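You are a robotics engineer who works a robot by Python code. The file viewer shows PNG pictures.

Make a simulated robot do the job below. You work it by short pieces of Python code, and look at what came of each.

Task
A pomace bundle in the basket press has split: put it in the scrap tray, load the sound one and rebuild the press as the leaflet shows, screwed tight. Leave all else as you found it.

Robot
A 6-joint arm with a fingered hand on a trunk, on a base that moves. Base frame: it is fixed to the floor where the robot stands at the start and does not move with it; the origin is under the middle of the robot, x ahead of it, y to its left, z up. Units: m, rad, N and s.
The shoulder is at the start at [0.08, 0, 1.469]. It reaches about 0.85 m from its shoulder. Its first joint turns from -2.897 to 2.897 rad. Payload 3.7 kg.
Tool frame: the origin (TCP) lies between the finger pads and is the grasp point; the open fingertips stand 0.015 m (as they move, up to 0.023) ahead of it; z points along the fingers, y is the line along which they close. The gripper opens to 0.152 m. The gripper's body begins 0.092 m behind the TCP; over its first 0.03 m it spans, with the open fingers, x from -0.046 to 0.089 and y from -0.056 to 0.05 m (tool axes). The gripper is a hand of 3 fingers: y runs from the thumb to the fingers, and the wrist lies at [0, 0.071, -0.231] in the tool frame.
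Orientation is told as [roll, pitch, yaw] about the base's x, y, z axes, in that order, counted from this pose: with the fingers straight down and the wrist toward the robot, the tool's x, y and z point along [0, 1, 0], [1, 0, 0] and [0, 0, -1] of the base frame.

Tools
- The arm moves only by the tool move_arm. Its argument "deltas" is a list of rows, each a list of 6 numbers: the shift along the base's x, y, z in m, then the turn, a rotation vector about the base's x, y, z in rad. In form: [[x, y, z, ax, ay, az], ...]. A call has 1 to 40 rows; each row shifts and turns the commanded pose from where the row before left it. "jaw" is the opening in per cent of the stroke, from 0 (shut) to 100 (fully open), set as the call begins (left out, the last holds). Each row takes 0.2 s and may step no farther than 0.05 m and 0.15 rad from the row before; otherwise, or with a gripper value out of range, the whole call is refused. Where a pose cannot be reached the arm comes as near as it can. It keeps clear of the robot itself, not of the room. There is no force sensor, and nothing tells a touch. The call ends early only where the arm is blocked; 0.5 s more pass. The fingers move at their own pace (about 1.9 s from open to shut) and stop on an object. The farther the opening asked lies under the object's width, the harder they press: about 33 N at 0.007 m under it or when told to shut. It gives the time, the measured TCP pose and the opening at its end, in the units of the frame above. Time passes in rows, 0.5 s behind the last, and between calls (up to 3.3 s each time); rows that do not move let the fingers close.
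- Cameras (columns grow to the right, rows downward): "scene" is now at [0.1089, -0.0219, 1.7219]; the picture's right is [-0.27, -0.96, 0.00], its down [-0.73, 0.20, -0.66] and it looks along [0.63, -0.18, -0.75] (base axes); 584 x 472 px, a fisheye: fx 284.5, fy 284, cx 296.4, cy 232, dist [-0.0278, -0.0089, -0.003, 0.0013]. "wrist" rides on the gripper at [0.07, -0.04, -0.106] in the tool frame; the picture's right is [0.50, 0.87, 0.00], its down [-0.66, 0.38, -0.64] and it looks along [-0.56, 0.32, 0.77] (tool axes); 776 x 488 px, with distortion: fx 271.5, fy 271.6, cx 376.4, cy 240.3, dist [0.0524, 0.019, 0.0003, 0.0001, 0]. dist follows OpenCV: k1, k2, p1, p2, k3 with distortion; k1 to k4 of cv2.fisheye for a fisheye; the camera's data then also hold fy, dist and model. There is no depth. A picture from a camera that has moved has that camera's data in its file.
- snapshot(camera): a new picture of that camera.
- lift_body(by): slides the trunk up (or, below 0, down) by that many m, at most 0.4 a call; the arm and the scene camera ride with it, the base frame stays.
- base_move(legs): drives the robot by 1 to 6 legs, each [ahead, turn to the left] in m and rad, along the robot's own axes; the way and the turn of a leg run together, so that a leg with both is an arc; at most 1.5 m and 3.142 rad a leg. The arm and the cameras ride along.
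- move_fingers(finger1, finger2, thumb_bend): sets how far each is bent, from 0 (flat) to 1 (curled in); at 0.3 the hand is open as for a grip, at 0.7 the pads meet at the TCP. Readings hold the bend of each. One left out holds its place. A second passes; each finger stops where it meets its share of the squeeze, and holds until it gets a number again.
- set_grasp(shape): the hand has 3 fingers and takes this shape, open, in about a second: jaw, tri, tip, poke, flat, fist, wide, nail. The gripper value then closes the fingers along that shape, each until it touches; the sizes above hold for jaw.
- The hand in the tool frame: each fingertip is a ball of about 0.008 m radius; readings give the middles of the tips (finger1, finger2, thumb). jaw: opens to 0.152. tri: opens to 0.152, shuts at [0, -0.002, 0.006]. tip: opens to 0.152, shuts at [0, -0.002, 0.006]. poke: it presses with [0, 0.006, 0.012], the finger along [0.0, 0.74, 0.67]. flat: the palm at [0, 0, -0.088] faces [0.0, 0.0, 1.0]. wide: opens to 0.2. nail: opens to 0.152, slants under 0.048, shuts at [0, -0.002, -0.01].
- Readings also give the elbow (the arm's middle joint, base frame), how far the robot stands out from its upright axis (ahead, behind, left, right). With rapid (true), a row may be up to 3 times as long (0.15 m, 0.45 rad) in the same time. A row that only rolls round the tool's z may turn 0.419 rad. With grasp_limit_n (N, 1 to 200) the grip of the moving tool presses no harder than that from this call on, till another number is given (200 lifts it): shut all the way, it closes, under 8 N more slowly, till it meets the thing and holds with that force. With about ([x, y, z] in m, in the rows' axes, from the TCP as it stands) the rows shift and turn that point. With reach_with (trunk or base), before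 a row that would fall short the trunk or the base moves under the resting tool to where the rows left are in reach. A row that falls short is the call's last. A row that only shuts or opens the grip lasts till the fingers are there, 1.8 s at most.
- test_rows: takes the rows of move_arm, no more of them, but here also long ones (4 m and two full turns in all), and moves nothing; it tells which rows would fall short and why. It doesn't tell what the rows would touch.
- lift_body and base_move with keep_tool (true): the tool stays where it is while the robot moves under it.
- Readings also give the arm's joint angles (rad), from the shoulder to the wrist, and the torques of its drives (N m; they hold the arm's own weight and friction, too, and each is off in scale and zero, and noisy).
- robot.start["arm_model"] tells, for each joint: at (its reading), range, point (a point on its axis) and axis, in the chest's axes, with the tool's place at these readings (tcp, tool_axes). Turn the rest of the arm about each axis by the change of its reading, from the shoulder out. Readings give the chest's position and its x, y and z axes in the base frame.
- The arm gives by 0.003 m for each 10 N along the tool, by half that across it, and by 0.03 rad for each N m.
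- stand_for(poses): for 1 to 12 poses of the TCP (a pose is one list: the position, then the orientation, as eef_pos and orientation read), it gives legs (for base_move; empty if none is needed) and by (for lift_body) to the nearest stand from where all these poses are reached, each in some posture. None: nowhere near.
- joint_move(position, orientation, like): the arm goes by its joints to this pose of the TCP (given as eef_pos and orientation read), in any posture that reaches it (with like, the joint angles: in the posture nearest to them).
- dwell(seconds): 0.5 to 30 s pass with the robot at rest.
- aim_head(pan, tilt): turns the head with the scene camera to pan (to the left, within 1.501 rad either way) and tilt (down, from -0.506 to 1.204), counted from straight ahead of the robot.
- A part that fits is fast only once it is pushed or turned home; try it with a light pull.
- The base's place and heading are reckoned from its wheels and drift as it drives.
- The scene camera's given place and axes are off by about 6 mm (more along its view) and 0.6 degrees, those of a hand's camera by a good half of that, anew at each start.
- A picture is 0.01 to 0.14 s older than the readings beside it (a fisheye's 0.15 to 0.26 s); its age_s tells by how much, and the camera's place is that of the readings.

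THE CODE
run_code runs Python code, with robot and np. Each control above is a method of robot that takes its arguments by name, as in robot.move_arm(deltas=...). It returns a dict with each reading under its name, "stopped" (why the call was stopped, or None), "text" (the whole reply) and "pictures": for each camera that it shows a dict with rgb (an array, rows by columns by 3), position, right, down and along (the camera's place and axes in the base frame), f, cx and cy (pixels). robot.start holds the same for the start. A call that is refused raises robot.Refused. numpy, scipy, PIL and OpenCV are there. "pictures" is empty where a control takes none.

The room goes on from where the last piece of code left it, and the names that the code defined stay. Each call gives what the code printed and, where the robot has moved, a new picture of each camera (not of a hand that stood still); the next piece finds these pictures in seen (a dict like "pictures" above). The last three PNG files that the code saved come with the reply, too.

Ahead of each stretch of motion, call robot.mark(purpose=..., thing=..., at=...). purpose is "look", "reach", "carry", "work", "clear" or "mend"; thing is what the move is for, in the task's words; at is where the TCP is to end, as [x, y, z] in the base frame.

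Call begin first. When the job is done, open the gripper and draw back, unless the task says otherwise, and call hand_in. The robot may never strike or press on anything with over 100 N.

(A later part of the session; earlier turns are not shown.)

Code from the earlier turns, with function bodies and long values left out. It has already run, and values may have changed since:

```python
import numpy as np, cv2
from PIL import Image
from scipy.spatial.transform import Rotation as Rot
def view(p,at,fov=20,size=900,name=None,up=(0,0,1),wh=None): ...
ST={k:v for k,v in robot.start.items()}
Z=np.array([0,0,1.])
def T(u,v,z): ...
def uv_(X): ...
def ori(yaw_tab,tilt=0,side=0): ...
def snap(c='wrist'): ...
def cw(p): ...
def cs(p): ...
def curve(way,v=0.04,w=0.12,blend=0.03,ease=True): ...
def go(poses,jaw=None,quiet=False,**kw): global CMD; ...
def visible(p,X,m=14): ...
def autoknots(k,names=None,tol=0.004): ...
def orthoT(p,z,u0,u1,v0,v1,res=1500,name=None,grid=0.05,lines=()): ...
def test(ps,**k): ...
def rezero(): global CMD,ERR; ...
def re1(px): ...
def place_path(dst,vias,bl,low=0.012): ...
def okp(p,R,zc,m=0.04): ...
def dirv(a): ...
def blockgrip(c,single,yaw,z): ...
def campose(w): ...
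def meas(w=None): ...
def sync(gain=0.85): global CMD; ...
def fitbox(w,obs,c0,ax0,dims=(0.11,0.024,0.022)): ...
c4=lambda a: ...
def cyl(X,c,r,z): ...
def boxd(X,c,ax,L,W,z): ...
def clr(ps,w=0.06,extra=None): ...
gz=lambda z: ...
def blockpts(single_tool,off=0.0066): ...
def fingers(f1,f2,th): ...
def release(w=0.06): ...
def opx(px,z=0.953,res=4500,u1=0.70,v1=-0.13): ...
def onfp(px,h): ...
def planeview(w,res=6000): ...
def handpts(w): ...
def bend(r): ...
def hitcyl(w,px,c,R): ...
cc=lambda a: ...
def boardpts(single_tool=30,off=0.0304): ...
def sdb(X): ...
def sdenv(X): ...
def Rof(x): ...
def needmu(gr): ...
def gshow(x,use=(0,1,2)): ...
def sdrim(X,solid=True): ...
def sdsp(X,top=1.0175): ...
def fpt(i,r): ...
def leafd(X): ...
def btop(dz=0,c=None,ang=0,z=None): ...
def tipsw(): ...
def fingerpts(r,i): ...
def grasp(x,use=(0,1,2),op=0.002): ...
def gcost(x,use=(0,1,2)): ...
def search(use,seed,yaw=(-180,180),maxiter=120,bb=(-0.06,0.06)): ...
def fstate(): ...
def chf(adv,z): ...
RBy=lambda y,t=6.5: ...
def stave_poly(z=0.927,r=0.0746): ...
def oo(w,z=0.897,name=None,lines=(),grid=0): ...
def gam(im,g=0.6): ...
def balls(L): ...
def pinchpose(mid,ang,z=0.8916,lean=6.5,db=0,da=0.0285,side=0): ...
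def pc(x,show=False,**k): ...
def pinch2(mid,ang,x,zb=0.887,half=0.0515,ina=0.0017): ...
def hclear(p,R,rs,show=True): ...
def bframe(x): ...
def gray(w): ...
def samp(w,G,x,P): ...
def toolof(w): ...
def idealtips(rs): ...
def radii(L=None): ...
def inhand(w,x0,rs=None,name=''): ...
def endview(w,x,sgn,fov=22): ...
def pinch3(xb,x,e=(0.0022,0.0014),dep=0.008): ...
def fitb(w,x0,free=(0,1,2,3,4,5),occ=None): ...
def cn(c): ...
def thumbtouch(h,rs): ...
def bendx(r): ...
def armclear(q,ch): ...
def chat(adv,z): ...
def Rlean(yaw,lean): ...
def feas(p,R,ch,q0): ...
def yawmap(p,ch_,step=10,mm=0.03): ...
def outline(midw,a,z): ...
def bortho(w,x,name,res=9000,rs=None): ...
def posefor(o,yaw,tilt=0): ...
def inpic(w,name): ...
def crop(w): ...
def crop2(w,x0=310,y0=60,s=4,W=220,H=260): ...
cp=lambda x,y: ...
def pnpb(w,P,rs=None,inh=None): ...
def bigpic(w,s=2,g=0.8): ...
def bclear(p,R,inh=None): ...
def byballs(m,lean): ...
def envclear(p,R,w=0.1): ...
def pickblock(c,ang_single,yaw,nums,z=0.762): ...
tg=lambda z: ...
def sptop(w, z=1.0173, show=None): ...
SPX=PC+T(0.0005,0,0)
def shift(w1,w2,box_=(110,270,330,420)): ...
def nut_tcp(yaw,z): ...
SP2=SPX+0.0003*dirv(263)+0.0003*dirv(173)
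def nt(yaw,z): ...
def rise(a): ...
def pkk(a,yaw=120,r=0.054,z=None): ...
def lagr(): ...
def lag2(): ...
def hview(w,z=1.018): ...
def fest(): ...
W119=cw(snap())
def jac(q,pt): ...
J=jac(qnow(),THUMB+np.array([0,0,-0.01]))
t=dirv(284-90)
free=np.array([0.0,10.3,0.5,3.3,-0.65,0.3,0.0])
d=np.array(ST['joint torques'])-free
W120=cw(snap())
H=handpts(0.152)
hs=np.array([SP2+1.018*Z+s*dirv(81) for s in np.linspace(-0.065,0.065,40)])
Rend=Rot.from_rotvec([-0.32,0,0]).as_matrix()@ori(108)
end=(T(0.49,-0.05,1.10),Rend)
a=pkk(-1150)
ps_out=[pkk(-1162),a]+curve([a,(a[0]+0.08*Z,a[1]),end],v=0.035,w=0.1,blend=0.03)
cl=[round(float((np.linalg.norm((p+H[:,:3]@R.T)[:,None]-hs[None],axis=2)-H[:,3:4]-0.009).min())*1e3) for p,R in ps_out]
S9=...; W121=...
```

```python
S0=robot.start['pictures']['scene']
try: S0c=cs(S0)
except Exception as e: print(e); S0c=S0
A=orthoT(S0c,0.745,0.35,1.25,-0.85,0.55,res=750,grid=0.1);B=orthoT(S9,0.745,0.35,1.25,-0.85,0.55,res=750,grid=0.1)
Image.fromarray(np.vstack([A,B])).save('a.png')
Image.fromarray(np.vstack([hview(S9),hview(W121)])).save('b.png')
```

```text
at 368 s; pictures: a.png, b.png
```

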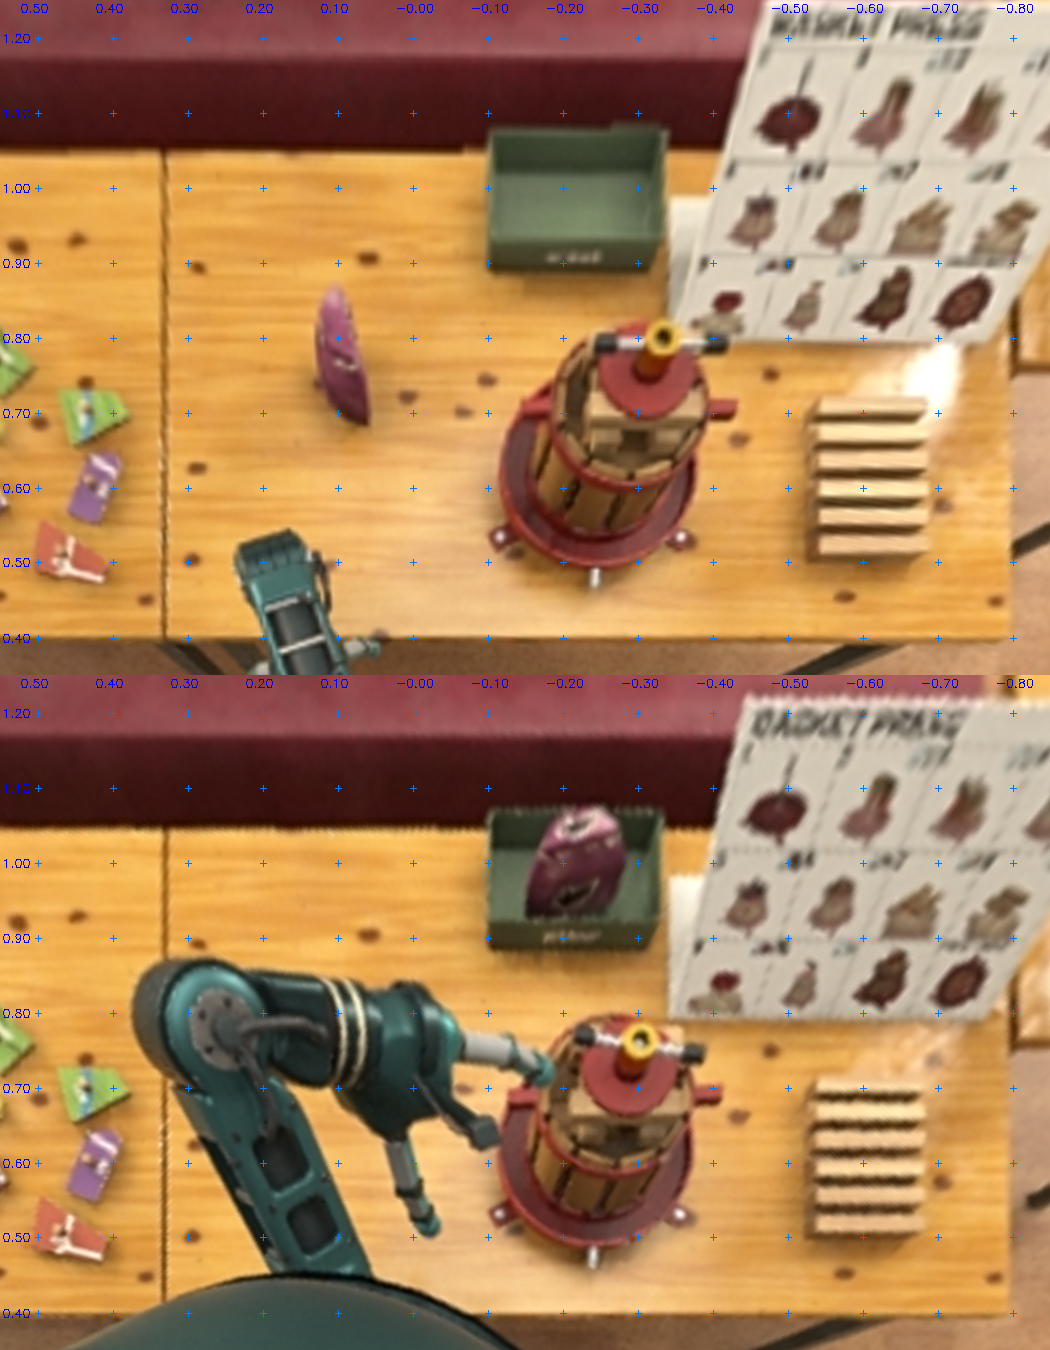

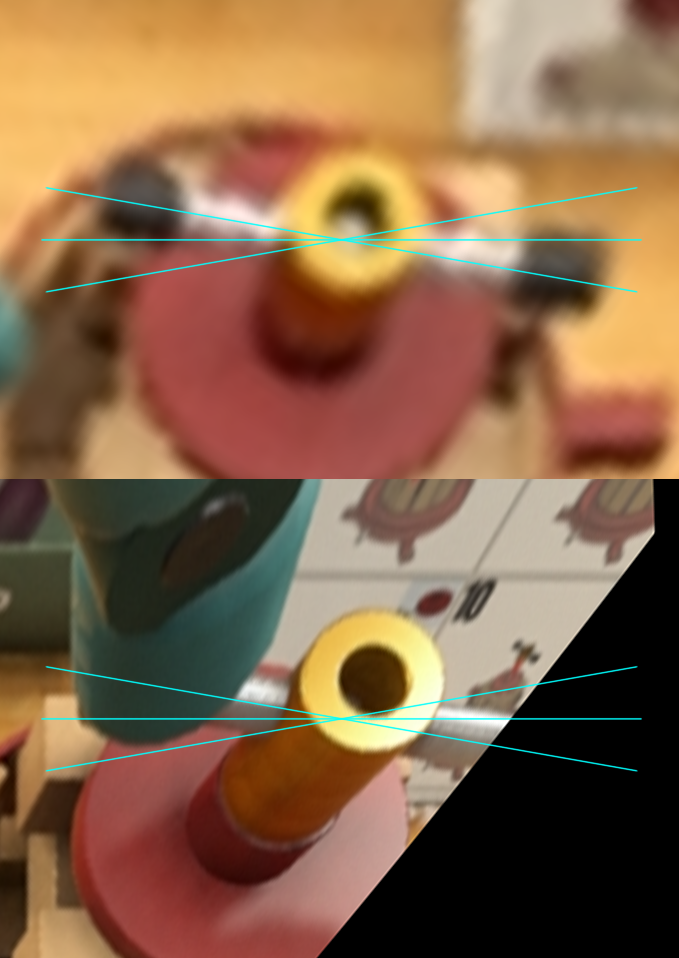

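Request:
hand_in()

```text
Handed in.
```

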